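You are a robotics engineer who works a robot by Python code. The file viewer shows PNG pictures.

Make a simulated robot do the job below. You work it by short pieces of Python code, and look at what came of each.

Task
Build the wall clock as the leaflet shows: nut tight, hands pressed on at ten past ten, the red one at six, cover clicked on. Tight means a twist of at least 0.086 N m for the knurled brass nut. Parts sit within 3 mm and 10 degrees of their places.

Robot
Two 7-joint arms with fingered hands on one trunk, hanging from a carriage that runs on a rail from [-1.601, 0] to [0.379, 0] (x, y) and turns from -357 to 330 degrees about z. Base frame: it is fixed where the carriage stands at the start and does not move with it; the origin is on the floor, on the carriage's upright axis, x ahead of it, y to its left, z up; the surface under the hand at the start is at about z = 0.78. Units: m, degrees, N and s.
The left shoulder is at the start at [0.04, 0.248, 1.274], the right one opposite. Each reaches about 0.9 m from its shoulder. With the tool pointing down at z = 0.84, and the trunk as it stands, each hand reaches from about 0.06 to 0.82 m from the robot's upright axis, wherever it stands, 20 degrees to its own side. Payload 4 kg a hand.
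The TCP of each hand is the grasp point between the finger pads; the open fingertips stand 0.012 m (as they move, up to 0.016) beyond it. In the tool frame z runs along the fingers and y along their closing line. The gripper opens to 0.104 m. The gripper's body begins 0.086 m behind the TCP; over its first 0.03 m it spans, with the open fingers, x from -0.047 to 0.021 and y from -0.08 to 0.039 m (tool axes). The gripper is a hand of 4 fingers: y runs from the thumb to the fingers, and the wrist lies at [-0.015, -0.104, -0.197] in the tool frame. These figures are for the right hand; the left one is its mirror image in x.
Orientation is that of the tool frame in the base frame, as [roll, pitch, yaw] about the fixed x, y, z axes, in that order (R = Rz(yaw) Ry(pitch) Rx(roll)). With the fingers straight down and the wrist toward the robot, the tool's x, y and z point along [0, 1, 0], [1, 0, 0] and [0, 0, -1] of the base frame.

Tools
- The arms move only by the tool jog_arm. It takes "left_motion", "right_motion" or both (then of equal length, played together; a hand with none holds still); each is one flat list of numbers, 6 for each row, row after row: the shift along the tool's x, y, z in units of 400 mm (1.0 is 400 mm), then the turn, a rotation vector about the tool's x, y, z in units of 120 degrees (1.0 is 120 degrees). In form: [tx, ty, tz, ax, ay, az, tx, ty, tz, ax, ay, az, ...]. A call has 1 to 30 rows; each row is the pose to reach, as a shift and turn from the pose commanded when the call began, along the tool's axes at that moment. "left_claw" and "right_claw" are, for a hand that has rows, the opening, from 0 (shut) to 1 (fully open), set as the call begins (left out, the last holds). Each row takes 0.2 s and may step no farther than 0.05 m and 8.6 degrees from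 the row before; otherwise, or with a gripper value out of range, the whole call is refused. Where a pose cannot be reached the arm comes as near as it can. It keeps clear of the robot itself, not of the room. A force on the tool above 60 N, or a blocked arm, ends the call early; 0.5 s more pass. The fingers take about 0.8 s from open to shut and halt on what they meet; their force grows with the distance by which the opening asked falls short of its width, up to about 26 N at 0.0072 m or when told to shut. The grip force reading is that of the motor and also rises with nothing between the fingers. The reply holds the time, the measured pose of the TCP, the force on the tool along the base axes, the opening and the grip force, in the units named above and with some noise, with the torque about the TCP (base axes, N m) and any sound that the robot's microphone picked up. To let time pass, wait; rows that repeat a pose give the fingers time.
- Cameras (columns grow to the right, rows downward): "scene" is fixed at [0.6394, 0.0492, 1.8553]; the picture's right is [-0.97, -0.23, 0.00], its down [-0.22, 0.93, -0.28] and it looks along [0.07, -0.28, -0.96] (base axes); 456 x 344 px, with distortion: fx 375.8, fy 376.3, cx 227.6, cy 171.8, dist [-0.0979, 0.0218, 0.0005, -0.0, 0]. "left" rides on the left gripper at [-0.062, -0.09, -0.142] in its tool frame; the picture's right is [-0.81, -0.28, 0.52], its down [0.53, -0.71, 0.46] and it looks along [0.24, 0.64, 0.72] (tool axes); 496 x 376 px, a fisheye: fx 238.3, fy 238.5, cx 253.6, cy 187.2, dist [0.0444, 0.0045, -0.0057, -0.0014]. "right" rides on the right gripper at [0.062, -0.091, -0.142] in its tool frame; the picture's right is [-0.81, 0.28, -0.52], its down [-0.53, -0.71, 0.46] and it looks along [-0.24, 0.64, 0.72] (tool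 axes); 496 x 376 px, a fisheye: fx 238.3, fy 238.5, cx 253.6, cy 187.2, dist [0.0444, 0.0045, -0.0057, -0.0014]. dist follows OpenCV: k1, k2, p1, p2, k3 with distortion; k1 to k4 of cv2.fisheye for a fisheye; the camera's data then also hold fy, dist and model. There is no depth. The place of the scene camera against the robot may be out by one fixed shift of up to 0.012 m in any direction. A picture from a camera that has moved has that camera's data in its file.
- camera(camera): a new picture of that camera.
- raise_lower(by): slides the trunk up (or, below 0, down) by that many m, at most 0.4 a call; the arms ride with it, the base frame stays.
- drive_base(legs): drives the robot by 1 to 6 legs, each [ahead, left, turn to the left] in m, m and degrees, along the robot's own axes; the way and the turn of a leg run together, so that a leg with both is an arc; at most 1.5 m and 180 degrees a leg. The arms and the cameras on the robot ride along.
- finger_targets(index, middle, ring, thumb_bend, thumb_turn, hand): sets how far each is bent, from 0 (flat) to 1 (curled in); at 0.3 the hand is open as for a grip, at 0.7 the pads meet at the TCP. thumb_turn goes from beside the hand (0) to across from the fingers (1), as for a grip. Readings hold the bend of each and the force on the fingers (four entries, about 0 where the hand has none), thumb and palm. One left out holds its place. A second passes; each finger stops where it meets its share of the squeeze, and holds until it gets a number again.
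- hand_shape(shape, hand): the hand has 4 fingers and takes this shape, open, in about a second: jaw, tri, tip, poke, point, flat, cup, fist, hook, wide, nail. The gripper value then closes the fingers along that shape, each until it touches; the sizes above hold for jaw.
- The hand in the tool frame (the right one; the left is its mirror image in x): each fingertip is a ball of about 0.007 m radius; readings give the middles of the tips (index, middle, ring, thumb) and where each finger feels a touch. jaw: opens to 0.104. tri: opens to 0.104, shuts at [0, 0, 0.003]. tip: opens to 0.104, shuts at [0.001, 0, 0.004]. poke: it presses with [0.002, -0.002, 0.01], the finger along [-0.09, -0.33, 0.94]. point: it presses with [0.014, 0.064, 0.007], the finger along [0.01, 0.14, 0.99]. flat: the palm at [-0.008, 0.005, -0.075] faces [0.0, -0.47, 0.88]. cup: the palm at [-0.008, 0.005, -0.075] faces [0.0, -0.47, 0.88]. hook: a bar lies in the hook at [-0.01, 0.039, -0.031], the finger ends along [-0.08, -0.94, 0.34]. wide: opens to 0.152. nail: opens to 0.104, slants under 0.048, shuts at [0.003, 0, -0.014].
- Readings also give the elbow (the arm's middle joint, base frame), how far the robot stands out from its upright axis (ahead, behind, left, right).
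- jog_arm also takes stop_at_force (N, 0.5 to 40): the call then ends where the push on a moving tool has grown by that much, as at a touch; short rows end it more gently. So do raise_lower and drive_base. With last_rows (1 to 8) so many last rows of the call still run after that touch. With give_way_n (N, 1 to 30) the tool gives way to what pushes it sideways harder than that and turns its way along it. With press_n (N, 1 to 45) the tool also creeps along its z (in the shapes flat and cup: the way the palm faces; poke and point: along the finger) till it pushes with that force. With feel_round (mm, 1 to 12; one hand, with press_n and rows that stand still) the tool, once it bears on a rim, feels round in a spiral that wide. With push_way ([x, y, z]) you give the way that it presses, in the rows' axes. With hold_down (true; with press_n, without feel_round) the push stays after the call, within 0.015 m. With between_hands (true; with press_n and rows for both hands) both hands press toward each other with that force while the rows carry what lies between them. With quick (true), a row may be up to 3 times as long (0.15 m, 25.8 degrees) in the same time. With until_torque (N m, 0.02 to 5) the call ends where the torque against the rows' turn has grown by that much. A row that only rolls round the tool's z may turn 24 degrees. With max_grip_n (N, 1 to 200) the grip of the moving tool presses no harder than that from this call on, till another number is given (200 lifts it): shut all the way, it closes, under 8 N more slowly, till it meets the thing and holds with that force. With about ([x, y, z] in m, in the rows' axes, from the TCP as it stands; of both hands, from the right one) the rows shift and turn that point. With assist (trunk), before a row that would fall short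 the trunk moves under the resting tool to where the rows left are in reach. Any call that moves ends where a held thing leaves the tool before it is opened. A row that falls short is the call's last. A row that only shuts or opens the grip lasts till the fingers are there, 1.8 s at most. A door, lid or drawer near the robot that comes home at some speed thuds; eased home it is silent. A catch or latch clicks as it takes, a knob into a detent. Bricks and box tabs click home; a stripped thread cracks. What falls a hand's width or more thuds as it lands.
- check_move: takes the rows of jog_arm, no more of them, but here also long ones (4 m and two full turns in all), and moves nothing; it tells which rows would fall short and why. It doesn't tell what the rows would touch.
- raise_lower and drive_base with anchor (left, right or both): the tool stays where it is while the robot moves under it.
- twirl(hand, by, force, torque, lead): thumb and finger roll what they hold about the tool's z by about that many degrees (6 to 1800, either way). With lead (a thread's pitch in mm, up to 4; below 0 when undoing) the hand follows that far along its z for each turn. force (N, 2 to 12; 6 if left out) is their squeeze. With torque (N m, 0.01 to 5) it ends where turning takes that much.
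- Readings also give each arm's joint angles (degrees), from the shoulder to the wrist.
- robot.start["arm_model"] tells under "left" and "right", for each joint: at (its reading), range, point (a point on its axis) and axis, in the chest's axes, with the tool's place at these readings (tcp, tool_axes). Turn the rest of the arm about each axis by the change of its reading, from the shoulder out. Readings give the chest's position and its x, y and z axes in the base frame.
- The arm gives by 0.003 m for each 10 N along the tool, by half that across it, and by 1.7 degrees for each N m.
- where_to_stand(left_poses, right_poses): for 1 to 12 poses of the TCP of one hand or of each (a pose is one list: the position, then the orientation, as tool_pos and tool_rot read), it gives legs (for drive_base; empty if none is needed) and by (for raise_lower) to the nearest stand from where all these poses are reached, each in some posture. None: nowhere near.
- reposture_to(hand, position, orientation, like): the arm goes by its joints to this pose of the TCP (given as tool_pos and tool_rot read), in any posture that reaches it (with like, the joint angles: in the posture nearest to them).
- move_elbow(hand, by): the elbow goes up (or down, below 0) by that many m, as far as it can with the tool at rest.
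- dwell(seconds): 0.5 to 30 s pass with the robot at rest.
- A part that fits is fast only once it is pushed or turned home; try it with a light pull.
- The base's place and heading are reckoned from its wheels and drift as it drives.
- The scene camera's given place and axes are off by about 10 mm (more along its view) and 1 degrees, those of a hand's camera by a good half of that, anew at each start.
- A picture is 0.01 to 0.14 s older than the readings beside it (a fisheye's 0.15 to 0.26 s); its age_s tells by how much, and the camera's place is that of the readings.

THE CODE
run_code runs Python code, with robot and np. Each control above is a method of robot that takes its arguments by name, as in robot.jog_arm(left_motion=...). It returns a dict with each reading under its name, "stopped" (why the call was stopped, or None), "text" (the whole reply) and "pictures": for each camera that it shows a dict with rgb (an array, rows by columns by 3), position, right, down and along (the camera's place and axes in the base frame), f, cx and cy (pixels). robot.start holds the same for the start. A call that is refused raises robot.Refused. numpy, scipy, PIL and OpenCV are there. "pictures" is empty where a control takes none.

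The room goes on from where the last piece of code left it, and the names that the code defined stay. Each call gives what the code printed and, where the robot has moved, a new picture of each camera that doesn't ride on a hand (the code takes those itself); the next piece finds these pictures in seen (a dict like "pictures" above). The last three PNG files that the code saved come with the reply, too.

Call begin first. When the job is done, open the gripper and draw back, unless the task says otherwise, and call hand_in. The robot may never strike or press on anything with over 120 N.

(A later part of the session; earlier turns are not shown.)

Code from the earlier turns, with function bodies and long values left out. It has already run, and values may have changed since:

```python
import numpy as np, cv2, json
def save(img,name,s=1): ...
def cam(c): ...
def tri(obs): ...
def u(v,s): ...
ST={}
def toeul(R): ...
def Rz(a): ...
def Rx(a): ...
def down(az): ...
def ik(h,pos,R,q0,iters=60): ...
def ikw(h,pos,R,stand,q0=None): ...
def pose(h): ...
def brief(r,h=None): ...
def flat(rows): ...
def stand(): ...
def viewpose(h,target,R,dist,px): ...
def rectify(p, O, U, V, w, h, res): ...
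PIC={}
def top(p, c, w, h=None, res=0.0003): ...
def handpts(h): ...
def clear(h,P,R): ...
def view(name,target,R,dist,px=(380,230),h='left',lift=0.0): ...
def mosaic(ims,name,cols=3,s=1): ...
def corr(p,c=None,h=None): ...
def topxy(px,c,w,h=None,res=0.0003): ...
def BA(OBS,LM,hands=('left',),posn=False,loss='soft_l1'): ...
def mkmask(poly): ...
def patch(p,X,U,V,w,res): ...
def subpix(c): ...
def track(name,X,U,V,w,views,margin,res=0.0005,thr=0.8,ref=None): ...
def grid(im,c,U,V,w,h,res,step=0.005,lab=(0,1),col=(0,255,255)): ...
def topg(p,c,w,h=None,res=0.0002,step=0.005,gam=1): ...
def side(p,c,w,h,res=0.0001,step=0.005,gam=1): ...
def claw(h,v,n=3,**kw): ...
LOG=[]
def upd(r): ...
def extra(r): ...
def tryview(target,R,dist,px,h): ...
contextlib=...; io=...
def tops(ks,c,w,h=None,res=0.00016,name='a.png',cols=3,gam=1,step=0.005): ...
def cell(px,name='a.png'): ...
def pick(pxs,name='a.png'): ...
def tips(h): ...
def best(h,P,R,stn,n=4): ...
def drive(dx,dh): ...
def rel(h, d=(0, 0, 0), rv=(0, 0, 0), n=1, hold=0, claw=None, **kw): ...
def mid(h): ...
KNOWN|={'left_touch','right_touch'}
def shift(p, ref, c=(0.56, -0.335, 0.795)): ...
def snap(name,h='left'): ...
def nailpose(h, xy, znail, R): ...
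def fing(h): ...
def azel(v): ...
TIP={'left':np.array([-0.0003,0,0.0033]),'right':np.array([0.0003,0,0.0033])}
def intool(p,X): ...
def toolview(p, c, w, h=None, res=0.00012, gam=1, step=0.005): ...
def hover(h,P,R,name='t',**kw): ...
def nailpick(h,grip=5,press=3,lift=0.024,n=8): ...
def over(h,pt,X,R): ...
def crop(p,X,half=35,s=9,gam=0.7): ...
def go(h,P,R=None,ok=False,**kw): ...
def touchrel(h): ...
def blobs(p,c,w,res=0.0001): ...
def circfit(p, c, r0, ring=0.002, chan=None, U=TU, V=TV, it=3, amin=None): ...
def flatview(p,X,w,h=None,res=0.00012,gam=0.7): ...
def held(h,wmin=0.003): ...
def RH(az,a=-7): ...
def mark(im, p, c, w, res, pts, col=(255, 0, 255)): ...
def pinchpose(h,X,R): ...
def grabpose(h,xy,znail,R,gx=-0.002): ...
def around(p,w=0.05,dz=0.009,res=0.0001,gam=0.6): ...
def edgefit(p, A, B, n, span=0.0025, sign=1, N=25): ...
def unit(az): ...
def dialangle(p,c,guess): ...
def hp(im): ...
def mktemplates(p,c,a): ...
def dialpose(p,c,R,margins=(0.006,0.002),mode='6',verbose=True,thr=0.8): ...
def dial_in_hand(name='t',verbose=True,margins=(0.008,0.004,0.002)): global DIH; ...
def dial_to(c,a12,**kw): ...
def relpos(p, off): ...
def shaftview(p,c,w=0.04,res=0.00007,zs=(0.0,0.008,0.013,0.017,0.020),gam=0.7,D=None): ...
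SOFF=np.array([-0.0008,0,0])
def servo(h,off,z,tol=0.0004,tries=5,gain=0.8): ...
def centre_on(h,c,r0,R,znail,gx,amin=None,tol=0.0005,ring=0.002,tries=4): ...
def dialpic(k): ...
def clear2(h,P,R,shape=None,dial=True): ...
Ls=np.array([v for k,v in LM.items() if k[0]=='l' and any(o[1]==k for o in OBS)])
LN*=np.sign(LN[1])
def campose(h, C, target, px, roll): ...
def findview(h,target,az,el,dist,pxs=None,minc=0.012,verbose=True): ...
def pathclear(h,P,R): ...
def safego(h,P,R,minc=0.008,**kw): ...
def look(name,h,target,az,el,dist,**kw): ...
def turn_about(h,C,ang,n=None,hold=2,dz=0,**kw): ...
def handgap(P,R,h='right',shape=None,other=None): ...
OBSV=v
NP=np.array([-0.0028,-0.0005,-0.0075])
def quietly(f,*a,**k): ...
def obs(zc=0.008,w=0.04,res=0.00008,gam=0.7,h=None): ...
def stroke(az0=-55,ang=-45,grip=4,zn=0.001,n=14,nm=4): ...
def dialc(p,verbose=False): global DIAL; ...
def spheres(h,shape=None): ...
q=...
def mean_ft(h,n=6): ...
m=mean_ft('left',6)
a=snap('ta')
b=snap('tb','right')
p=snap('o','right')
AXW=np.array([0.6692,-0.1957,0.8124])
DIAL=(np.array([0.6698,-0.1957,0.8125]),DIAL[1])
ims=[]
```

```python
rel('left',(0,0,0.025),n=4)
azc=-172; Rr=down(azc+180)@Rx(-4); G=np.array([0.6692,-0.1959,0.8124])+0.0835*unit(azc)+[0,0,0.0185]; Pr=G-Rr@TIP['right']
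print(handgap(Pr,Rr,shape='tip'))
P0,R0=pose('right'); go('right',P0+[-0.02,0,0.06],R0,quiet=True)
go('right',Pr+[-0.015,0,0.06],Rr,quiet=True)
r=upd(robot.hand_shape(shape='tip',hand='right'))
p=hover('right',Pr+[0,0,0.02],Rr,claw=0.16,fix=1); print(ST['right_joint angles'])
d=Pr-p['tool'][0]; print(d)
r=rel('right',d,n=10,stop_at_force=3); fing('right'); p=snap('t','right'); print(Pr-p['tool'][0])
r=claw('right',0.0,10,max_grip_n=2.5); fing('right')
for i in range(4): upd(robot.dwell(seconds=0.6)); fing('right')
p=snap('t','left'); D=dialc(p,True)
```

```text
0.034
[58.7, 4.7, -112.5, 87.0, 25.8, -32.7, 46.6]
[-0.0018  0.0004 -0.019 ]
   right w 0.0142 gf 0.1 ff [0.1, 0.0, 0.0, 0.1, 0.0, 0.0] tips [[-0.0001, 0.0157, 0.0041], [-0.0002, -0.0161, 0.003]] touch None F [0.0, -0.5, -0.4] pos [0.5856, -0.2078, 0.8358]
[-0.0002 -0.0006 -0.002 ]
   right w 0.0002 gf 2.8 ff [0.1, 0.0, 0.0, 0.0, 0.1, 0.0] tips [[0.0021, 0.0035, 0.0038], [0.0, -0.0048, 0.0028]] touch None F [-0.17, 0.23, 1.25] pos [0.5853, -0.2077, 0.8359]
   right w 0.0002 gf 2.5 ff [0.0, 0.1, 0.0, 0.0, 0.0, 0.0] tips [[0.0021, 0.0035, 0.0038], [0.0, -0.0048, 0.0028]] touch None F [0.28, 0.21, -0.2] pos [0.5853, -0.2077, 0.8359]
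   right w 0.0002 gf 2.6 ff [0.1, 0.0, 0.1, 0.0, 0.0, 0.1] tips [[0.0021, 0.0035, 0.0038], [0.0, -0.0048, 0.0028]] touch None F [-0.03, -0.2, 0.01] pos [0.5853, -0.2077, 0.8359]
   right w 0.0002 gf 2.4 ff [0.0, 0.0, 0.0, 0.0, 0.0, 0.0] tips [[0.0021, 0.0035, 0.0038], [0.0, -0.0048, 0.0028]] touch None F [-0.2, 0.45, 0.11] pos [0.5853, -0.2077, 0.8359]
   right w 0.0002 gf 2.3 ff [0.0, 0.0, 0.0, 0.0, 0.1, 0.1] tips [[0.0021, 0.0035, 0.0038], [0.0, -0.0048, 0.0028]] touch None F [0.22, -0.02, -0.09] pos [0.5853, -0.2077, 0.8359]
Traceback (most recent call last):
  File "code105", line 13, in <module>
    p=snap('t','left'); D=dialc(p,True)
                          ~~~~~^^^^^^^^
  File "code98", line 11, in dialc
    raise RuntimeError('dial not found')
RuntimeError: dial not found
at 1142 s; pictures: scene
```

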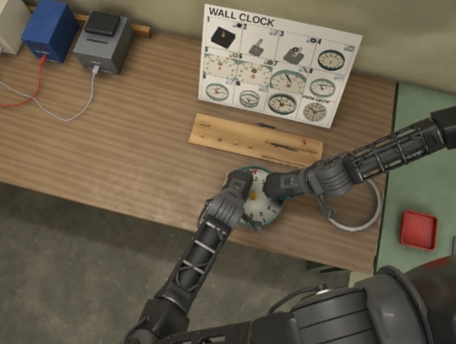

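```python
a=snap('x1'); b=snap('x2','right'); s=cam('scene')
save(a['rgb'],'a.png',2); save(b['rgb'],'b.png',2); save(s['rgb'][130:260,180:330],'c.png',6)
for l in LOG[-16:]: print(l['t'],l['right_tool_pos'],l['right_grip_width'],l['right_finger_force'],l['right_contact_force'],l['left_tool_pos'],l['left_contact_force'],[x for x in l['text'].split('\n') if x.split(':')[0] not in KNOWN and 'allow' not in x])
```

```text
1125.5 [0.5878, -0.3228, 0.8358] 0.0958 0.0 [-0.8, 0.2, 0.1] [0.6709, -0.1959, 0.8089] [-0.5, 0.0, 3.0] []
1126.0 [0.5878, -0.3228, 0.8358] 0.0958 0.1 [0.3, 0.6, -0.3] [0.6709, -0.1959, 0.8089] [-0.7, -1.0, 3.4] []
1127.6 [0.5877, -0.3226, 0.8357] 0.0958 0.0 [0.7, -1.0, 0.1] [0.6722, -0.1952, 0.8076] [-0.2, -0.4, 0.2] []
1128.9 [0.5876, -0.3226, 0.8357] 0.0958 0.1 [0.0, -0.5, -0.3] [0.6718, -0.1968, 0.833] [-0.3, 1.0, -0.4] []
1129.9 [0.5689, -0.3233, 0.897] 0.0958 0.0 [0.2, -0.1, 0.4] [0.6721, -0.1964, 0.8328] [-0.5, -0.5, 0.1] []
1131.6 [0.5686, -0.206, 0.8943] 0.0958 0.0 [0.4, -0.3, -0.1] [0.6715, -0.1965, 0.8327] [0.4, -0.9, 0.8] []
1132.5 [0.5711, -0.2063, 0.894] 0.0931 0.2 [0.3, -0.4, 0.1] [0.672, -0.1966, 0.8328] [1.0, 0.4, -0.2] []
1133.6 [0.5839, -0.2086, 0.853] 0.0469 0.0 [-0.3, 0.8, 0.1] [0.6719, -0.1968, 0.8329] [0.0, 0.4, -0.1] []
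1134.3 [0.5875, -0.2078, 0.8537] 0.0165 0.0 [0.3, 0.2, -0.3] [0.6719, -0.1966, 0.8328] [-0.4, 0.6, -0.2] []
1134.9 [0.5875, -0.2077, 0.8536] 0.0142 0.0 [0.1, 0.2, -0.7] [0.672, -0.1966, 0.8328] [0.0, -0.2, 1.0] []
1137.3 [0.5856, -0.2078, 0.8358] 0.0142 0.1 [0.0, -0.5, -0.4] [0.672, -0.1967, 0.8329] [0.2, -1.4, -0.3] []
1139.9 [0.5853, -0.2077, 0.8359] 0.0002 2.8 [0.3, -0.3, 0.8] [0.672, -0.1966, 0.8329] [0.3, 0.3, -0.5] []
1140.5 [0.5853, -0.2077, 0.8359] 0.0002 2.5 [0.0, 0.2, 0.6] [0.672, -0.1966, 0.8329] [0.3, 0.0, 0.7] []
1141.1 [0.5853, -0.2077, 0.8359] 0.0002 2.6 [0.8, -0.3, 0.2] [0.672, -0.1966, 0.8329] [0.9, 0.3, 0.5] []
1141.7 [0.5853, -0.2077, 0.8359] 0.0002 2.4 [-0.6, -0.1, -0.4] [0.672, -0.1966, 0.8328] [0.3, 0.2, 0.1] []
1142.3 [0.5853, -0.2077, 0.8359] 0.0002 2.3 [0.9, -0.4, -0.2] [0.672, -0.1966, 0.8328] [0.4, 0.0, 0.7] []
at 1142 s; pictures: a.png, b.png, c.png
```

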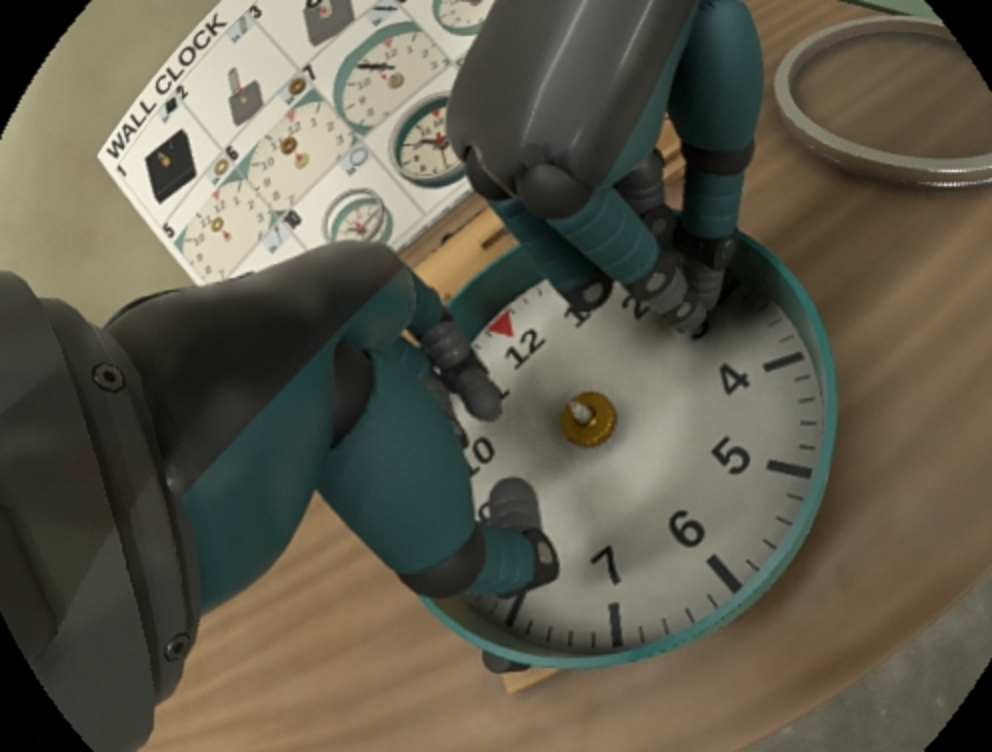

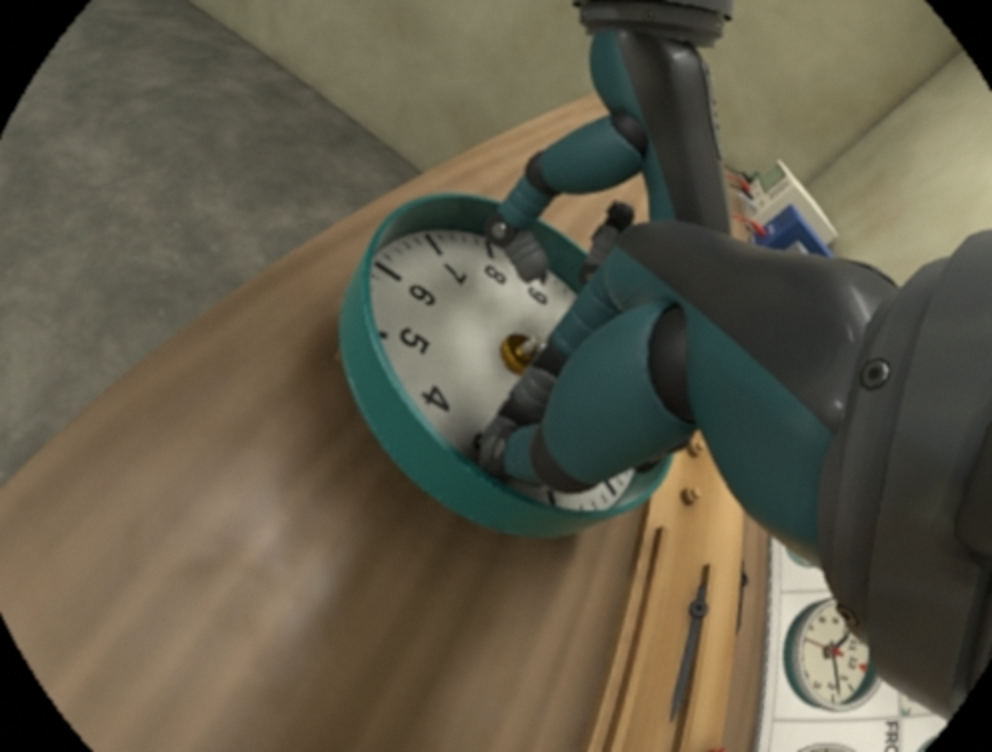

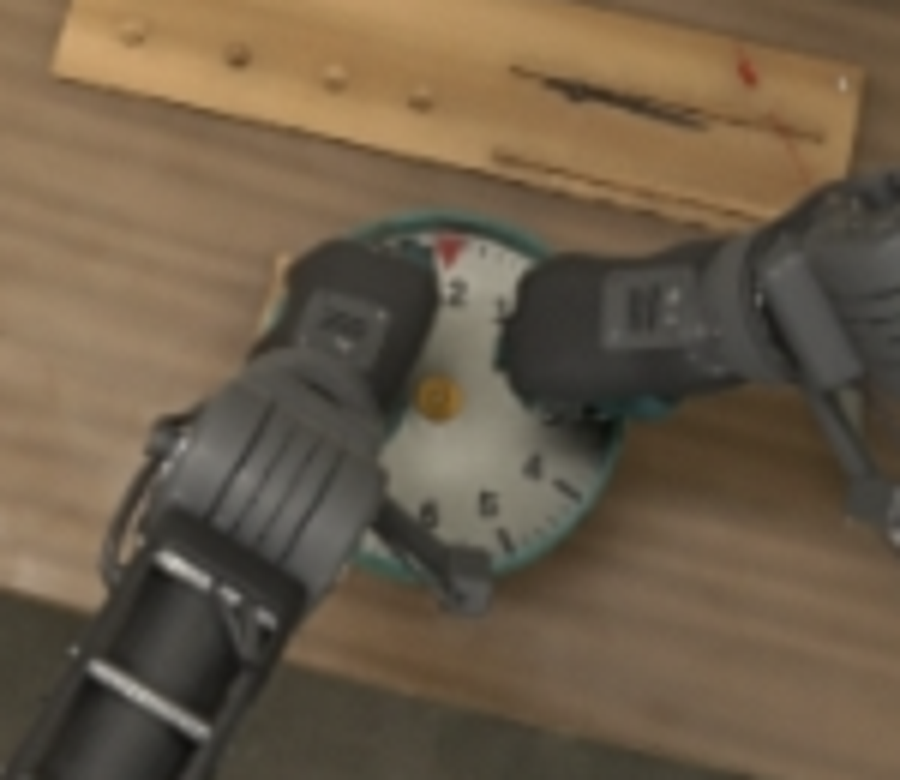

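```python
def finddial(p,c0,angs=range(-120,-50,8),zs=(0,)):
    best=None
    for z in zs:
      for a in angs:
        with contextlib.redirect_stdout(io.StringIO()) as s: D=dialpose(p,np.array(c0)+[0,0,z],Rz(a),margins=(0.010,0.004,0.002),thr=0.8)
        if D is not None:
            t=s.getvalue().split(); n=int(t[2]); rms=float(t[4])
            if rms<0.5 and (best is None or n>best[0]): best=(n,D,s.getvalue().strip())
    print(best[2] if best else 'none'); return best[1] if best else None
c0,e=tri([(PIC['x1'],u((589,419),2)),(PIC['x2'],u((521,353),2))]); print(c0,e)
D=finddial(PIC['x1'],c0-[0,0,0.005])
r=rel('right',(0,0,0.07),n=8); fing('right')
r=rel('left',(0,0,0.05),n=5)
go('right',(0.47,-0.25,0.95),down(0),quiet=True)
view('x3',(0.64,-0.195,0.82),down(-90),0.27,(370,220)); D=finddial(PIC['x3'],D[0])
save(PIC['x3']['rgb'],'a.png',2)
```

```text
[ 0.6395 -0.1968  0.8294] [array([-0.4, -0.3]), array([-0.4, -0. ])]
dial n 8 rms 0.08 c [ 0.6404 -0.1986  0.8223] az12 -81.5 normal tilt(deg) [-0.49  0.02]
   right w 0.0002 gf 2.5 ff [0.0, 0.0, 0.1, 0.1, 0.0, 0.1] tips [[0.0021, 0.0035, 0.0038], [0.0, -0.0048, 0.0028]] touch None F [-0.7, 0.1, 0.5] pos [0.5848, -0.2072, 0.9066]
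x3 [ 0.7267 -0.1917  0.9294] (0.127, 0.23) 0.0 22
dial n 24 rms 0.13 c [ 0.6403 -0.1979  0.8228] az12 -81.4 normal tilt(deg) [-0.4  -0.41]
at 1149 s; pictures: scene, a.png
```

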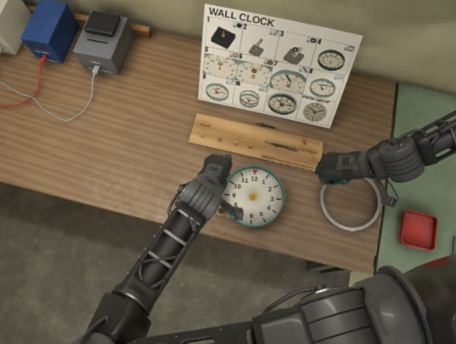

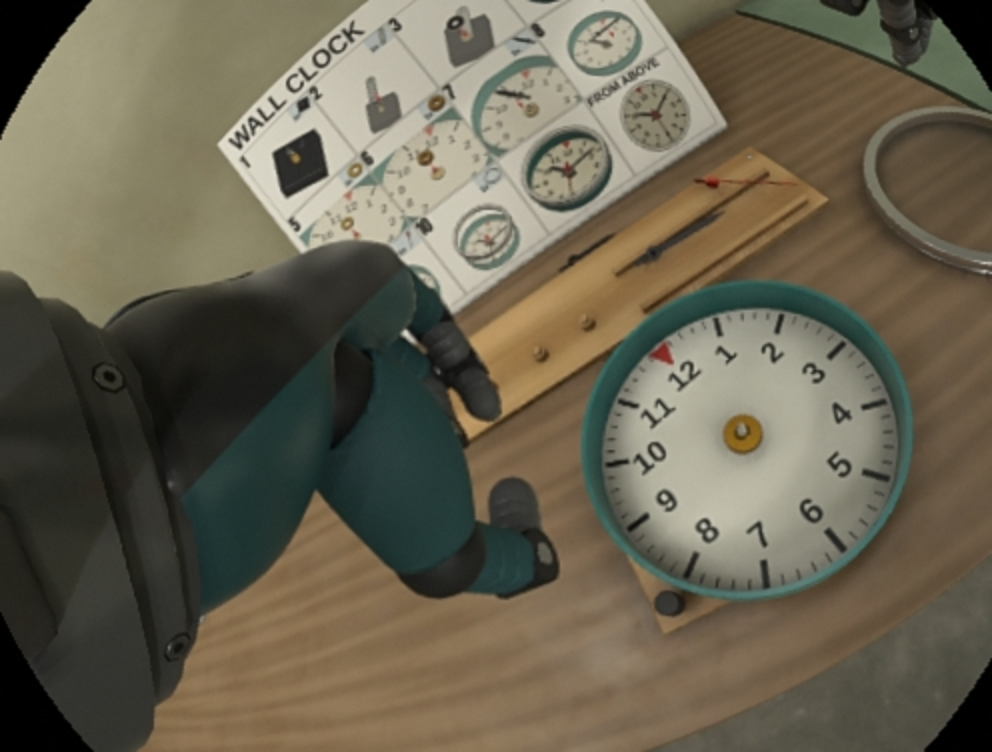

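```python
DX=D
_c2=clear2
def clear2(h,P,R,shape=None,dial=True):
    L=spheres(h,shape); X=L[:,:3]@R.T+P; r=L[:,3]
    dy=np.maximum(X[:,1]+0.06,0); dz=np.maximum(X[:,2]-0.78,0)
    tab=(np.hypot(dy,dz)-r).min()
    rho=np.hypot(X[:,0]-DCEN[0],X[:,1]-DCEN[1])
    rim=(np.hypot(np.maximum(abs(rho-0.085)-0.003,0),np.maximum(X[:,2]-DCEN[2]-0.028,0))-r).min()
    m=(X[:,0]>0.43)&(X[:,0]<0.90)
    lf=((X-c0L)@LN-r)[m].min() if m.any() else 1
    return round(float(tab),3),round(float(rim),3),round(float(lf),3)
c0L=Ls.mean(0); DCEN=DX[0].copy()
for az in [60,90,110]:
  for el in [0,5]:
    print(az,el); findview('left',(0.64,-0.197,0.806),az,el,0.23,pxs=[(350,200),(400,200),(380,280),(380,120),(330,120),(420,150),(400,300)],minc=0.015)
```

```text
60 0
(380, 120) 45 [ 0.7845 -0.1732  0.8318] (0.015, 0.037, 0.286) 45 [-14.  39. -16.  58.  -5.  70.  13.]
60 5
(380, 120) 45 [ 0.7832 -0.1754  0.8398] (0.027, 0.038, 0.287) 48 [-18.  43. -15.  67.  -5.  61.  13.]
90 0
(380, 120) 45 [ 0.7532 -0.1041  0.8318] (0.015, 0.038, 0.341) 29 [-35.   6.  21.  80. -24.  57.  12.]
90 5
(380, 120) 45 [ 0.7532 -0.1067  0.8398] (0.027, 0.038, 0.341) 28 [-38.   5.  21.  87. -30.  50.  16.]
110 0
(380, 120) 45 [ 0.7146 -0.071   0.8318] (0.027, 0.038, 0.367) 19 [-43.  -4.  15.  87.  -2.  52. -12.]
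110 5
(380, 120) 30 [ 0.7173 -0.07    0.8098] (0.017, 0.042, 0.357) 17 [-43.  -6.  18.  90.  -8.  40.   6.]
at 1149 s; pictures: none, as the robot has not moved
```

```python
PX=[(380,120),(350,200),(400,200),(330,120)]
go('left',(0.80,-0.15,0.92),down(-100),quiet=True)
v=findview('left',(0.64,-0.197,0.806),62,3,0.23,pxs=PX,minc=0.018); UV1=v
go('left',v[0]+[0,0,0.07],v[1],quiet=True); print(ST['left_joint angles'],ST['left_elbow'])
go('left',v[0],v[1],quiet=True,step=0.012,stop_at_force=6); upd(robot.dwell(seconds=0.5)); p=snap('u1')
v=findview('left',(0.64,-0.197,0.806),92,3,0.21,pxs=PX,minc=0.018); UV2=v; print(pathclear('left',*v))
go('left',v[0],v[1],quiet=True,step=0.012,stop_at_force=6); upd(robot.dwell(seconds=0.5)); q=snap('u2'); print(ST['left_joint angles'],ST['left_elbow'])
mosaic([side(k,(0.64,-0.197,0.812),0.2,0.08,res=0.00015,gam=0.55) for k in (p,q)],'a.png',1)
save(q['rgb'],'b.png',2)
```

```text
(380, 120) 45 [ 0.7828 -0.1694  0.8367] (0.022, 0.038, 0.291) 47 [ -2.  57. -56.  66.  34.  68.  -7.]
[-25.7, 18.8, 22.8, 84.2, 132.2, -65.3, -138.1] [0.5615, 0.2262, 1.0896]
no view
Traceback (most recent call last):
  File "code109", line 7, in <module>
    v=findview('left',(0.64,-0.197,0.806),92,3,0.21,pxs=PX,minc=0.018); UV2=v; print(pathclear('left',*v))
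                                                                                     ~~~~~~~~~^^^^^^^^^^^
TypeError: Value after * must be an iterable, not NoneType
at 1157 s; pictures: scene
```

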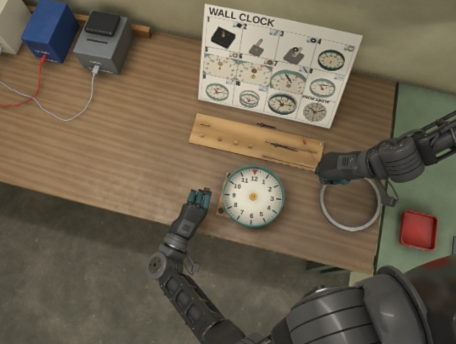

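```python
p=PIC['u1']; print(p['position'])
P1=UV1[0]+[-0.045,0.075,0.0]; R1=Rz(12)@UV1[1]; print(pathclear('left',P1,R1))
go('left',P1,R1,step=0.012,stop_at_force=6); upd(robot.dwell(seconds=0.5)); q=snap('u2'); print(q['position'])
mosaic([side(k,(0.64,-0.197,0.812),0.2,0.08,res=0.00015,gam=0.55) for k in (p,q)],'a.png',1)
save(q['rgb'],'b.png',2)
```

```text
[0.749  0.0034 0.8188]
[0.022 0.031 0.291]
t 1161.1 stopped: None
  left pos [0.7383, -0.0943, 0.8363] rot [124.3, -21.6, 3.0] F [0.0, -0.1, 0.4] T [-0.03, 0.01, 0.03] w 0.0285 gf 0.0 q [-33.1, 7.9, 26.5, 79.2, 136.1, -67.8, -152.3]
[0.6722 0.0692 0.8204]
at 1162 s; pictures: scene, a.png, b.png
```

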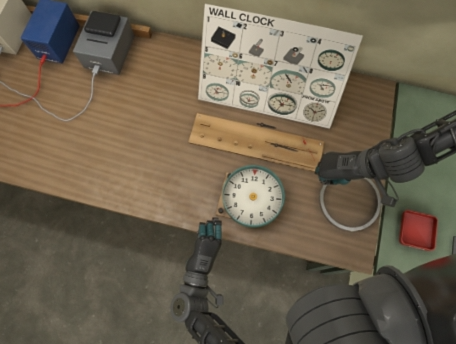

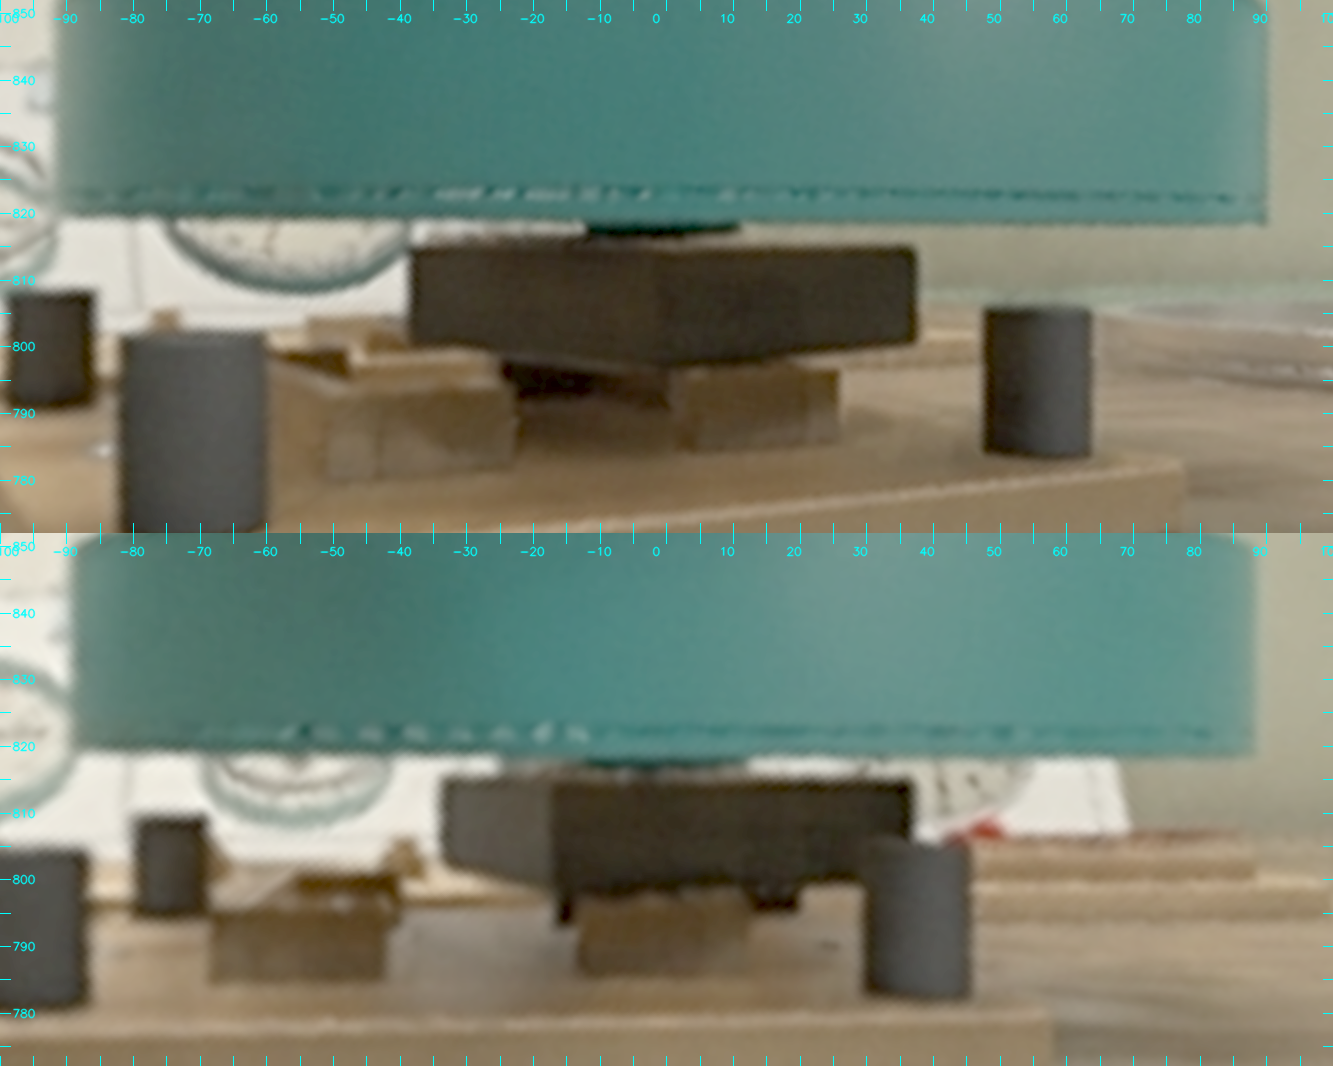

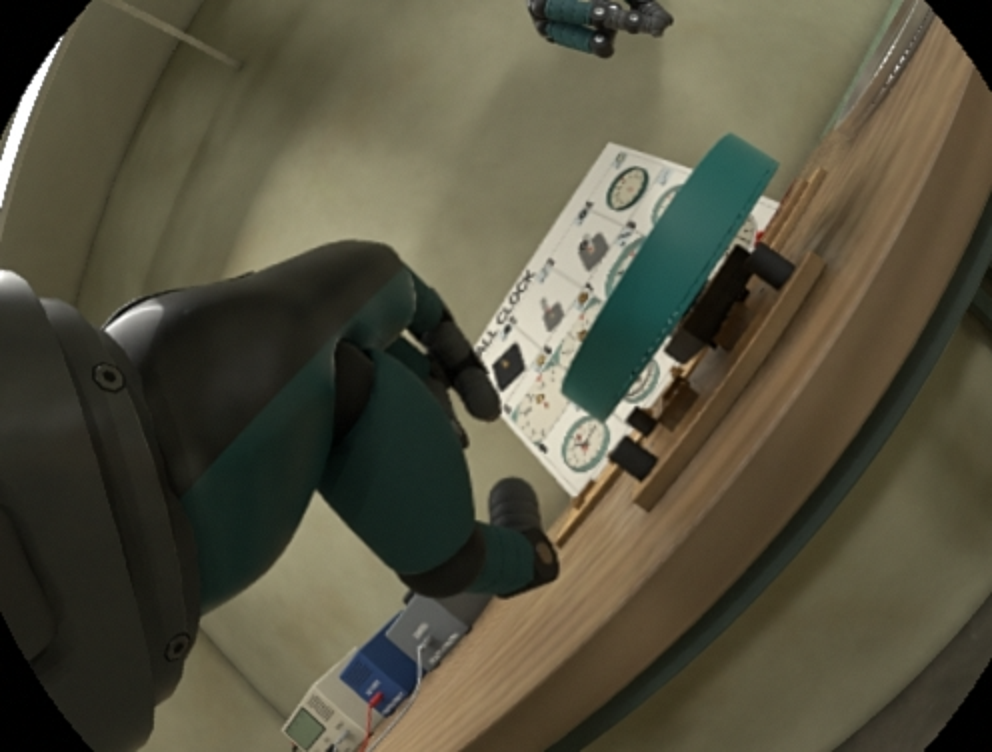

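```python
P0,R0=pose('left'); go('left',P0+[0.03,-0.02,0.10],R0,quiet=True)
Pt=np.array([0.76,-0.2,0.95]); Rt=down(-70)
q,e,m,el=ikw('left',Pt,Rt,stand(),[-15,35,-20,112,15,-45,15]); print(np.round(q),e,m)
r=upd(robot.reposture_to(hand='left',position=list(Pt),orientation=list(toeul(Rt)),like=[float(x) for x in q])); brief(r,'left')
DIAL=(DX[0].copy(),DX[1].copy())
Rg=down(-65); no=Rg@NP
go('left',DIAL[0]+SOFF+[0,0,0.05]-no,Rg,quiet=True,claw=0.27)
p=hover('left',DIAL[0]+SOFF+[0,0,0.022]-no,Rg); e,D=relpos(p,no); print(e,D[0],ST['left_joint angles'])
p,e,D=servo('left',no,0.014,gain=0.55,tol=0.0005,tries=4)
save(shaftview(p,D[0]+[0,0,0.006],0.05,0.0001,D=D),'a.png')
```

```text
[-27.  52.   1. 124.  32. -52.  23.] 2.542519655964501e-16 19.67893253459603
t 1166.6 stopped: None
  left pos [0.7591, -0.1992, 0.9503] rot [-179.8, 0.0, 19.9] F [0.1, -0.5, 0.4] T [-0.02, -0.01, -0.02] w 0.0285 gf 0.0 q [-26.1, 51.4, 1.3, 124.2, 32.3, -53.2, 22.2]
[-0.0005 -0.0009  0.023 ] [ 0.6408 -0.1983  0.8219] [-28.0, 29.8, -15.1, 118.5, -1.0, -49.2, 31.9]
   e [-0.51 -0.92 23.  ]
   e [-0.24 -0.2  14.1 ]
at 1170 s; pictures: scene, a.png
```

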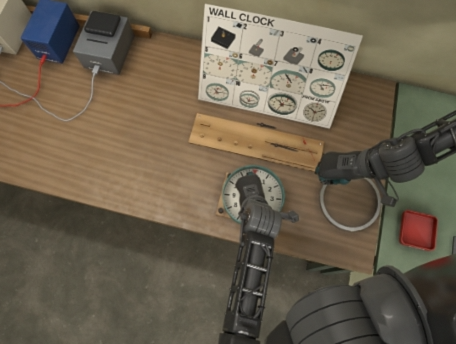

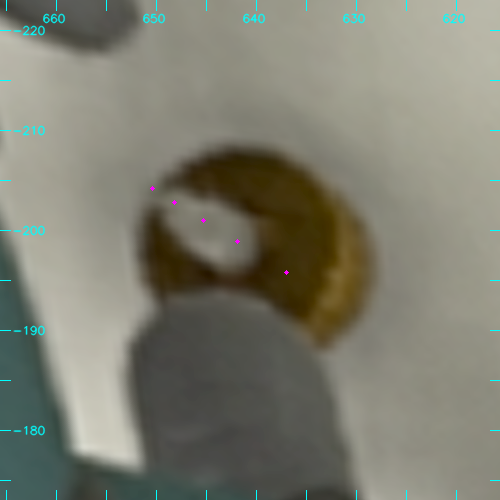

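```python
p,e,D=servo('left',no,0.0034,gain=0.55,tol=0.0006,tries=3)
r=claw('left',0.0,8,max_grip_n=7); fing('left')
p=snap('t'); D=dialpose(p,*DIAL); P,R=p['tool']; DIH=(R.T@(D[0]-P),R.T@D[1])
for i in range(2):
    r=rel('left',(0,0,0.0025),n=5,hold=4); fing('left'); p,D=dial_in_hand(margins=(0.005,0.002)); print(DIH[0])
    if r['stopped']: break
```

```text
e [-0.2  -0.22 14.07]
   e [-0.13  0.02  3.34]
   left w 0.0158 gf 4.9 ff [4.9, 0.1, 0.0, 0.0, 5.6, 0.0] tips [[-0.0032, 0.0138, -0.0145], [-0.0027, -0.0164, -0.0144]] touch [[-0.0021, 0.0097, -0.0101], None, None, [-0.0026, -0.0114, -0.0099]] F [-0.07, 0.47, 1.4] pos [0.6431, -0.1968, 0.8198]
dial n 13 rms 0.43 c [ 0.6412 -0.1984  0.8223] az12 -81.2 normal tilt(deg) [-0.51 -0.15]
   left w 0.0136 gf 3.2 ff [3.5, 0.0, 0.0, 0.0, 3.4, 0.0] tips [[-0.0031, 0.0137, -0.0139], [-0.0024, -0.0171, -0.0144]] touch [[-0.0021, 0.0087, -0.0075], None, None, [-0.0029, -0.0124, -0.0075]] F [0.29, -0.16, -1.43] pos [0.643, -0.1971, 0.82]
dial n 14 rms 0.29 c [ 0.6406 -0.198   0.8217] az12 -79.0 normal tilt(deg) [-0.44 -0.17]
[-0.0025 -0.0003 -0.0019]
   left w 0.0135 gf 3.3 ff [3.1, 0.0, 0.0, 0.0, 3.1, 0.0] tips [[-0.0031, 0.0137, -0.0139], [-0.0032, -0.0169, -0.0154]] touch [[-0.0022, 0.0093, -0.0065], None, None, [-0.0029, -0.0117, -0.0079]] F [-0.09, -0.08, -1.58] pos [0.6429, -0.1975, 0.8222]
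dial n 14 rms 0.37 c [ 0.6403 -0.1983  0.8244] az12 -79.0 normal tilt(deg) [ 0.01 -1.24]
[-0.0024 -0.0003 -0.0016]
at 1178 s; pictures: scene
```

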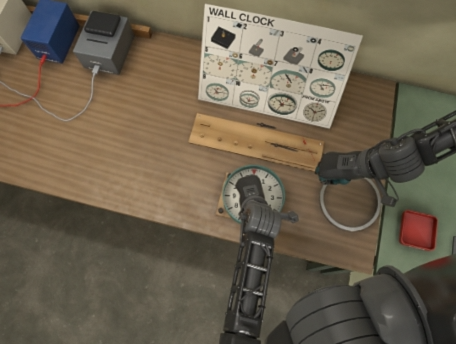

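```python
def dial_move(c,a12,dz=0,n=None,**kw):
    # shift and turn about the vertical only, from the last tracked pose
    P,R=p['tool']; ang=a12-azel(D[1][:,0])[0]; d=np.array([c[0]-D[0][0],c[1]-D[0][1],dz])
    n=n or int(max(3,abs(ang)/1.0,np.linalg.norm(d)/0.0015)); n=min(n,27); rows=[]
    for i in range(n):
        t=(i+1)/n; dd=Rz(ang*t)@(P-D[0])+D[0]-P+d*t; rows.append(np.r_[R.T@dd/0.4,R.T@np.array([0,0,ang*t])/120])
    return upd(robot.jog_arm(left_motion=flat(rows+[rows[-1]]*3),**kw))
r=dial_move((0.6695,-0.1957),-97.2,dz=0.0005); fing('left'); p,D=dial_in_hand(margins=(0.007,0.004,0.002))
if not r['stopped']:
    r=dial_move((0.6695,-0.1957),-97.2); fing('left'); p,D=dial_in_hand(margins=(0.005,0.002))
```

```text
left w 0.0134 gf 7.3 ff [7.4, 0.1, 0.0, 0.0, 7.3, 0.0] tips [[-0.0031, 0.0137, -0.0139], [-0.0024, -0.017, -0.0131]] touch [[-0.0021, 0.0082, -0.0071], None, None, [-0.0032, -0.0118, -0.0071]] F [0.0, -0.11, -1.74] pos [0.6721, -0.1969, 0.823]
dial n 14 rms 0.33 c [ 0.6705 -0.1965  0.825 ] az12 -98.2 normal tilt(deg) [-0.76  1.03]
   left w 0.0133 gf 7.0 ff [6.7, 0.0, 0.0, 0.0, 6.8, 0.0] tips [[-0.0031, 0.0137, -0.0139], [-0.0024, -0.017, -0.0131]] touch [[-0.0018, 0.009, -0.0066], None, None, [-0.003, -0.0125, -0.0076]] F [-0.3, 0.09, -1.8] pos [0.6708, -0.1944, 0.8247]
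dial n 14 rms 0.47 c [ 0.6687 -0.1947  0.8261] az12 -97.3 normal tilt(deg) [-0.52  0.41]
at 1183 s; pictures: scene
```

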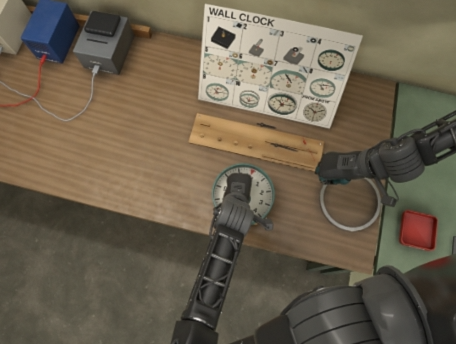

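```python
for d in [(0.0004,-0.0005,-0.003),(0,0,-0.0025),(0,0,-0.003),(0,0,-0.003)]:
    r=rel('left',d,n=5,hold=4); fing('left'); p,D=dial_in_hand(margins=(0.005,0.002))
    if r['stopped'] or r['left_mean force'][2]>-0.3: break
```

```text
left w 0.0133 gf 7.0 ff [6.8, 0.0, 0.0, 0.1, 6.8, 0.0] tips [[-0.0031, 0.0137, -0.0139], [-0.0024, -0.017, -0.0131]] touch [[-0.0016, 0.0089, -0.0068], None, None, [-0.0028, -0.0123, -0.0069]] F [-0.06, 0.11, -1.9] pos [0.6719, -0.1951, 0.8213]
dial n 14 rms 0.37 c [ 0.6696 -0.1957  0.8227] az12 -97.3 normal tilt(deg) [-1.    0.13]
   left w 0.0133 gf 7.2 ff [7.5, 0.1, 0.0, 0.0, 7.4, 0.0] tips [[-0.0031, 0.0137, -0.0139], [-0.0024, -0.017, -0.0131]] touch [[-0.0022, 0.0087, -0.0064], None, None, [-0.0021, -0.0112, -0.007]] F [-0.36, -0.46, -1.16] pos [0.6715, -0.1954, 0.8189]
dial n 14 rms 0.18 c [ 0.6699 -0.1957  0.8213] az12 -97.4 normal tilt(deg) [-4.4  -0.04]
   left w 0.0139 gf 6.8 ff [9.2, 0.0, 0.0, 0.1, 9.6, 0.0] tips [[-0.0031, 0.0137, -0.0139], [-0.0019, -0.0162, -0.0143]] touch [[-0.0002, 0.0099, -0.0071], None, None, [-0.002, -0.011, -0.0075]] F [-1.28, 0.5, 2.47] pos [0.6713, -0.1948, 0.8166]
dial n 15 rms 0.20 c [ 0.6699 -0.1957  0.8197] az12 -98.7 normal tilt(deg) [-7.47 -0.03]
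at 1189 s; pictures: scene
```

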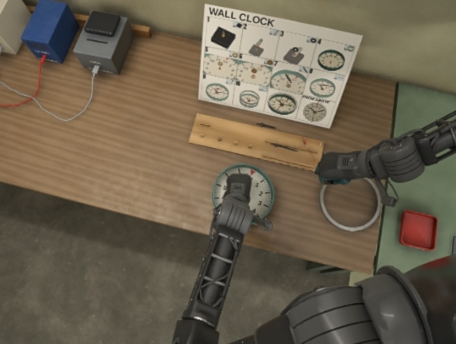

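```python
r=rel('left',(0,0,0.005),n=6,hold=3); fing('left'); p,D=dial_in_hand(margins=(0.007,0.004,0.002))
r=rel('left',(0.6684-D[0][0],0,0),n=3,hold=3); p,D=dial_in_hand(margins=(0.005,0.002))
for d in [(0,0,-0.0025),(0,0,-0.0025),(0,0,-0.003),(0,0,-0.003)]:
    r=rel('left',d,n=5,hold=4); fing('left'); p,D=dial_in_hand(margins=(0.005,0.002))
    if r['stopped'] or r['left_mean force'][2]>-0.3: break
```

```text
left w 0.0136 gf 6.3 ff [7.8, 0.0, 0.0, 0.1, 6.8, 0.1] tips [[-0.0031, 0.0137, -0.0139], [-0.0018, -0.0159, -0.0147]] touch [[-0.0005, 0.0103, -0.0067], None, None, [-0.0016, -0.0102, -0.0069]] F [-0.34, -0.63, -1.74] pos [0.6716, -0.1954, 0.8203]
dial n 14 rms 0.19 c [ 0.6705 -0.1956  0.8221] az12 -98.4 normal tilt(deg) [-5.37 -1.1 ]
dial n 14 rms 0.23 c [ 0.6695 -0.1958  0.8229] az12 -98.2 normal tilt(deg) [-5.93 -1.29]
   left w 0.0137 gf 6.9 ff [8.1, 0.0, 0.0, 0.1, 7.7, 0.0] tips [[-0.003, 0.0158, -0.0124], [-0.0035, -0.0159, -0.0146]] touch [[-0.0007, 0.0102, -0.0072], None, None, [-0.0034, -0.0114, -0.0069]] F [0.3, 0.46, -0.35] pos [0.6702, -0.196, 0.8186]
dial n 14 rms 0.23 c [ 0.669  -0.1961  0.821 ] az12 -95.5 normal tilt(deg) [-6.51 -2.91]
   left w 0.0138 gf 7.1 ff [8.6, 0.0, 0.0, 0.0, 9.2, 0.0] tips [[-0.0034, 0.0145, -0.0129], [-0.0035, -0.0159, -0.0146]] touch [[-0.0002, 0.0106, -0.0068], None, None, [-0.0026, -0.0117, -0.0076]] F [0.54, 2.45, 5.36] pos [0.6698, -0.1959, 0.8188]
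dial n 14 rms 0.18 c [ 0.6682 -0.1959  0.8211] az12 -95.5 normal tilt(deg) [-6.98 -1.79]
at 1196 s; pictures: scene
```

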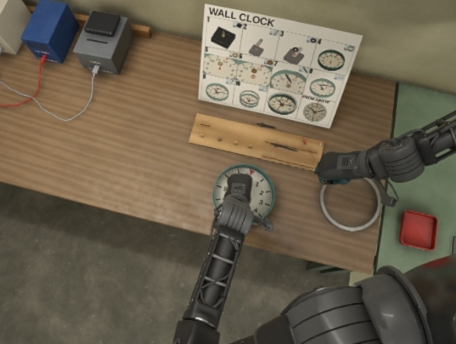

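```python
r=rel('left',(0,0,0.009),n=8,hold=3); fing('left'); p,D=dial_in_hand(margins=(0.007,0.004,0.002))
for i in range(2):
    dial_to((0.6688,-0.1957,0.8255),-97.2,step=0.001,astep=0.7); upd(robot.dwell(seconds=0.5)); p,D=dial_in_hand(margins=(0.005,0.002))
fing('left')
def lower_watch(steps):
    global p,D
    for d in steps:
        r=rel('left',d,n=5,hold=4); p,D=dial_in_hand(margins=(0.005,0.002)); print('     F',r['left_mean force'],r['left_grip_width'])
        if r['stopped'] or r['left_mean force'][2]>-0.3 or np.degrees(np.hypot(*D[1][:2,2]))>2.6: break
lower_watch([(0,0,-0.002)]*8)
```

```text
left w 0.0127 gf 6.4 ff [6.9, 0.0, 0.0, 0.0, 6.8, 0.0] tips [[-0.0037, 0.0143, -0.0124], [-0.0021, -0.0163, -0.0153]] touch [[-0.0019, 0.0107, -0.0075], None, None, [-0.0019, -0.011, -0.0065]] F [0.35, 0.1, -1.99] pos [0.6704, -0.195, 0.8239]
dial n 14 rms 0.36 c [ 0.6687 -0.1952  0.8251] az12 -99.9 normal tilt(deg) [-4.82 -2.51]
dial n 13 rms 0.27 c [ 0.6685 -0.1967  0.8257] az12 -94.2 normal tilt(deg) [-0.5   0.39]
dial n 13 rms 0.27 c [ 0.6698 -0.1947  0.8269] az12 -94.2 normal tilt(deg) [ 0.01 -0.49]
   left w 0.0127 gf 6.9 ff [6.7, 0.0, 0.1, 0.0, 6.4, 0.0] tips [[-0.0035, 0.0131, -0.0123], [-0.0037, -0.0159, -0.0149]] touch [[-0.0008, 0.0098, -0.0069], None, None, [-0.0041, -0.0114, -0.0073]] F [0.01, -0.08, -1.81] pos [0.6706, -0.1952, 0.8255]
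dial n 13 rms 0.20 c [ 0.6688 -0.1949  0.8242] az12 -96.2 normal tilt(deg) [-0.55  1.13]
     F [-0.42, -0.18, -1.34] 0.0127
dial n 13 rms 0.14 c [ 0.6697 -0.1958  0.8228] az12 -96.3 normal tilt(deg) [-1.05  0.95]
     F [-0.01, -0.04, -1.6] 0.0127
dial n 14 rms 0.10 c [ 0.67   -0.1951  0.8219] az12 -96.1 normal tilt(deg) [-8.13 -0.05]
     F [-0.38, 0.12, -0.73] 0.013
at 1209 s; pictures: scene
```

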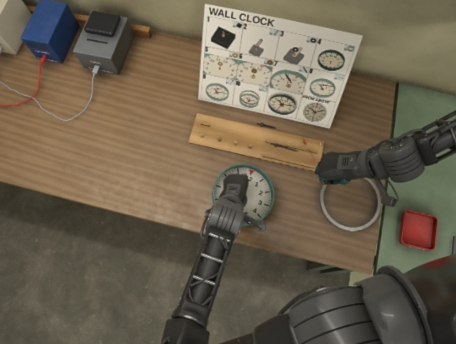

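```python
import inspect
r=robot.dwell(seconds=0.5)
print(r['text'])
```

```text
t: 1209.3
left_tool_pos: [0.6707, -0.1959, 0.8204]
left_tool_rot: [178.6, 5.5, 8.0]
left_contact_force: [-0.8, 0.5, -0.9]
left_mean force: [-0.15, -0.43, -0.78]
left_ft_torque: [-0.01, -0.01, 0.02]
left_grip_width: 0.013
left_finger_force: 7.5
left_shape: nail
left_bend: [0.73, 1.0, 1.0, 0.5, 1.0]
left_finger forces: [6.2, 0.0, 0.0, 0.0, 6.1, 0.1]
left_fingertips: [[-0.0031, 0.0143, -0.0131], [0.0086, -0.0016, -0.0589], [0.0248, -0.0047, -0.0651], [-0.0031, -0.0166, -0.0142]]
left_touch: [[-0.0025, 0.0084, -0.0073], -, -, [-0.0031, -0.0121, -0.0069]]
left_joint angles: [-21.1, 49.4, -22.0, 109.8, 28.2, -30.5, 17.6]
left_elbow: [0.6933, 0.2376, 1.1607]
right_tool_pos: [0.4715, -0.2493, 0.9474]
right_tool_rot: [-179.7, -0.2, 90.0]
right_contact_force: [-0.7, -0.7, -1.1]
right_mean force: [-0.09, -0.09, 0.05]
right_ft_torque: [0.01, 0.02, 0.01]
right_grip_width: 0.0002
right_finger_force: 2.6
right_shape: tip
right_bend: [0.7, 0.96, 0.98, 0.7, 1.0]
right_finger forces: [0.1, 0.1, 0.0, 0.1, 0.0, 0.1]
right_fingertips: [[0.0021, 0.0035, 0.0038], [-0.009, -0.0032, -0.053], [-0.0255, -0.0063, -0.0597], [0.0, -0.0048, 0.0028]]
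right_joint angles: [68.7, 26.4, -111.2, 119.0, 27.4, -48.1, 53.6]
right_elbow: [0.0887, -0.4535, 1.2554]
trunk travel left (down, up): [-0.498, 0.265]
robot x, y, heading: [0.268, -0.0028, -62.5]
stands out: [0.415, 0.094, 0.57, 0.438]
chest position: [0.2668, -0.0006, 1.3762]
chest axes: [[0.464, -0.8858, 0.0], [0.8858, 0.464, -0.0001], [0.0001, 0.0, 1.0]]
at 1209 s; pictures: scene
```

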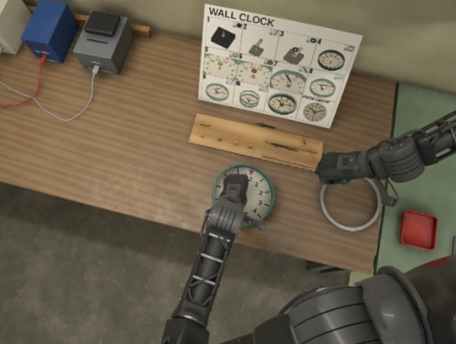

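```python
p,D=dial_in_hand(); save(p['rgb'],'a.png',2)
```

```text
dial n 14 rms 0.09 c [ 0.67   -0.1951  0.8218] az12 -96.1 normal tilt(deg) [-8.08 -0.02]
at 1209 s; pictures: a.png
```

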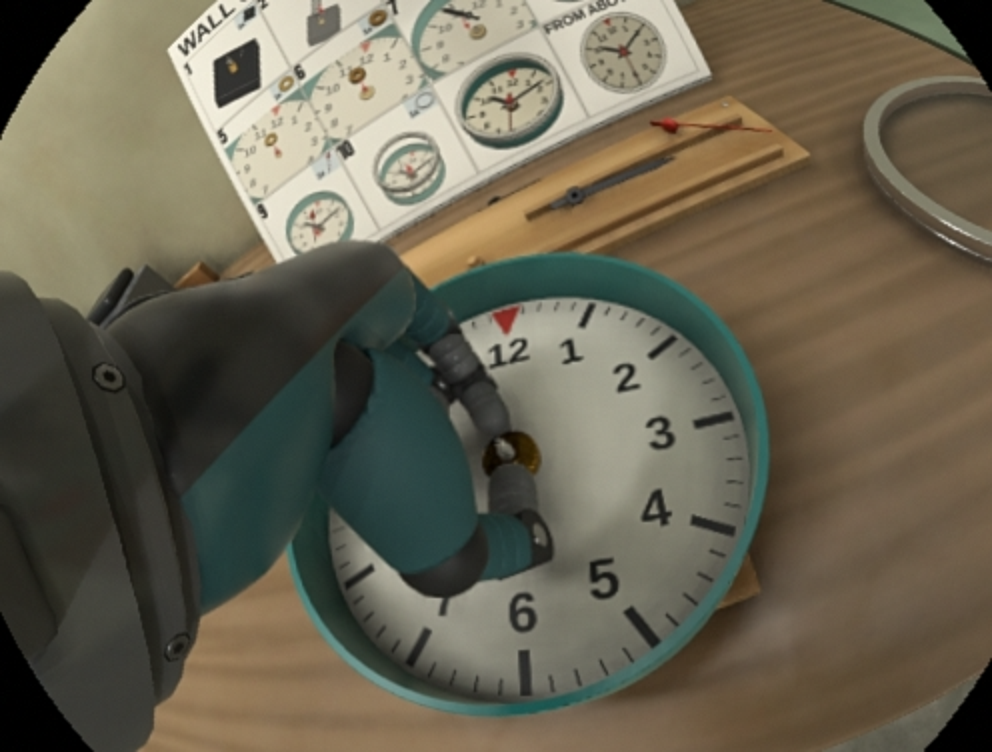

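```python
r=rel('left',(0,0,0.006),n=5,hold=4); p,D=dial_in_hand(); print(r['left_mean force'],r['left_grip_width'])
dial_to((0.6675,-0.1955,0.8265),-96.5,step=0.002,astep=1); upd(robot.dwell(seconds=0.6)); p,D=dial_in_hand(); print(ST['left_mean force'],ST['left_grip_width'],ST['left_tool_rot'])
```

```text
dial n 15 rms 0.11 c [ 0.6705 -0.1951  0.8267] az12 -97.2 normal tilt(deg) [-5.27  1.39]
[-0.1, 0.05, -1.51] 0.013
dial n 14 rms 0.07 c [ 0.6669 -0.1969  0.8259] az12 -97.0 normal tilt(deg) [-0.35  0.07]
[-0.08, 0.19, -1.54] 0.013 [-179.4, 10.4, 8.4]
at 1213 s; pictures: scene
```

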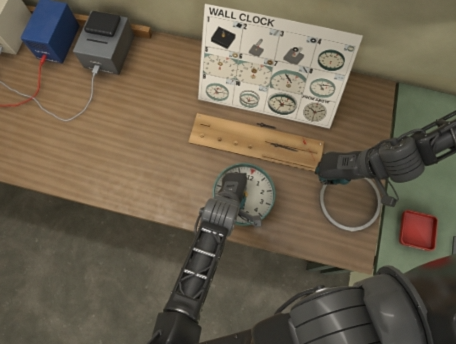

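```python
dial_move((0.6673,-0.1957),-97.0); p,D=dial_in_hand()
lower_watch([(0,0,-0.002),(0,0,-0.002),(0,0,-0.0015),(0,0,-0.0015),(0,0,-0.002)])
```

```text
dial n 14 rms 0.07 c [ 0.6672 -0.1955  0.8262] az12 -97.0 normal tilt(deg) [-0.48 -0.02]
dial n 13 rms 0.26 c [ 0.6667 -0.1963  0.8242] az12 -96.3 normal tilt(deg) [ 0.92 -3.59]
     F [0.05, -0.15, -1.57] 0.013
at 1217 s; pictures: scene
```

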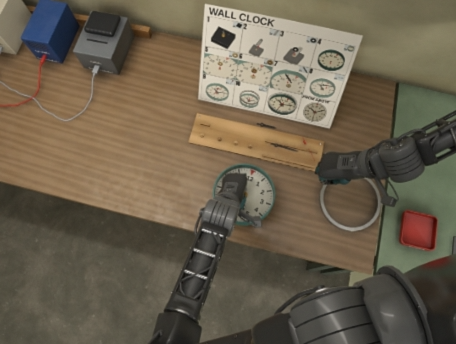

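```python
upd(robot.dwell(seconds=0.6))
for i in range(3): p,D=dial_in_hand(margins=(0.005,0.002))
print(ST['left_mean force'],ST['left_tool_rot'],ST['left_tool_pos']); save(p['rgb'],'a.png',2)
print(UV1 if 'UV1' in globals() else None)
```

```text
dial n 13 rms 0.22 c [ 0.6668 -0.1964  0.8242] az12 -96.4 normal tilt(deg) [ 1.09 -3.6 ]
dial n 13 rms 0.22 c [ 0.6668 -0.1964  0.8241] az12 -96.4 normal tilt(deg) [ 1.09 -3.57]
dial n 13 rms 0.22 c [ 0.6668 -0.1964  0.8241] az12 -96.4 normal tilt(deg) [ 1.08 -3.56]
[0.07, -0.17, -1.61] [-179.4, 10.4, 8.4] [0.6681, -0.196, 0.8221]
(array([ 0.7828, -0.1694,  0.8367]), array([[ 0.9191, -0.3841,  0.0884],
       [-0.13  , -0.5071, -0.8521],
       [ 0.3721,  0.7716, -0.5159]]))
at 1217 s; pictures: scene, a.png
```

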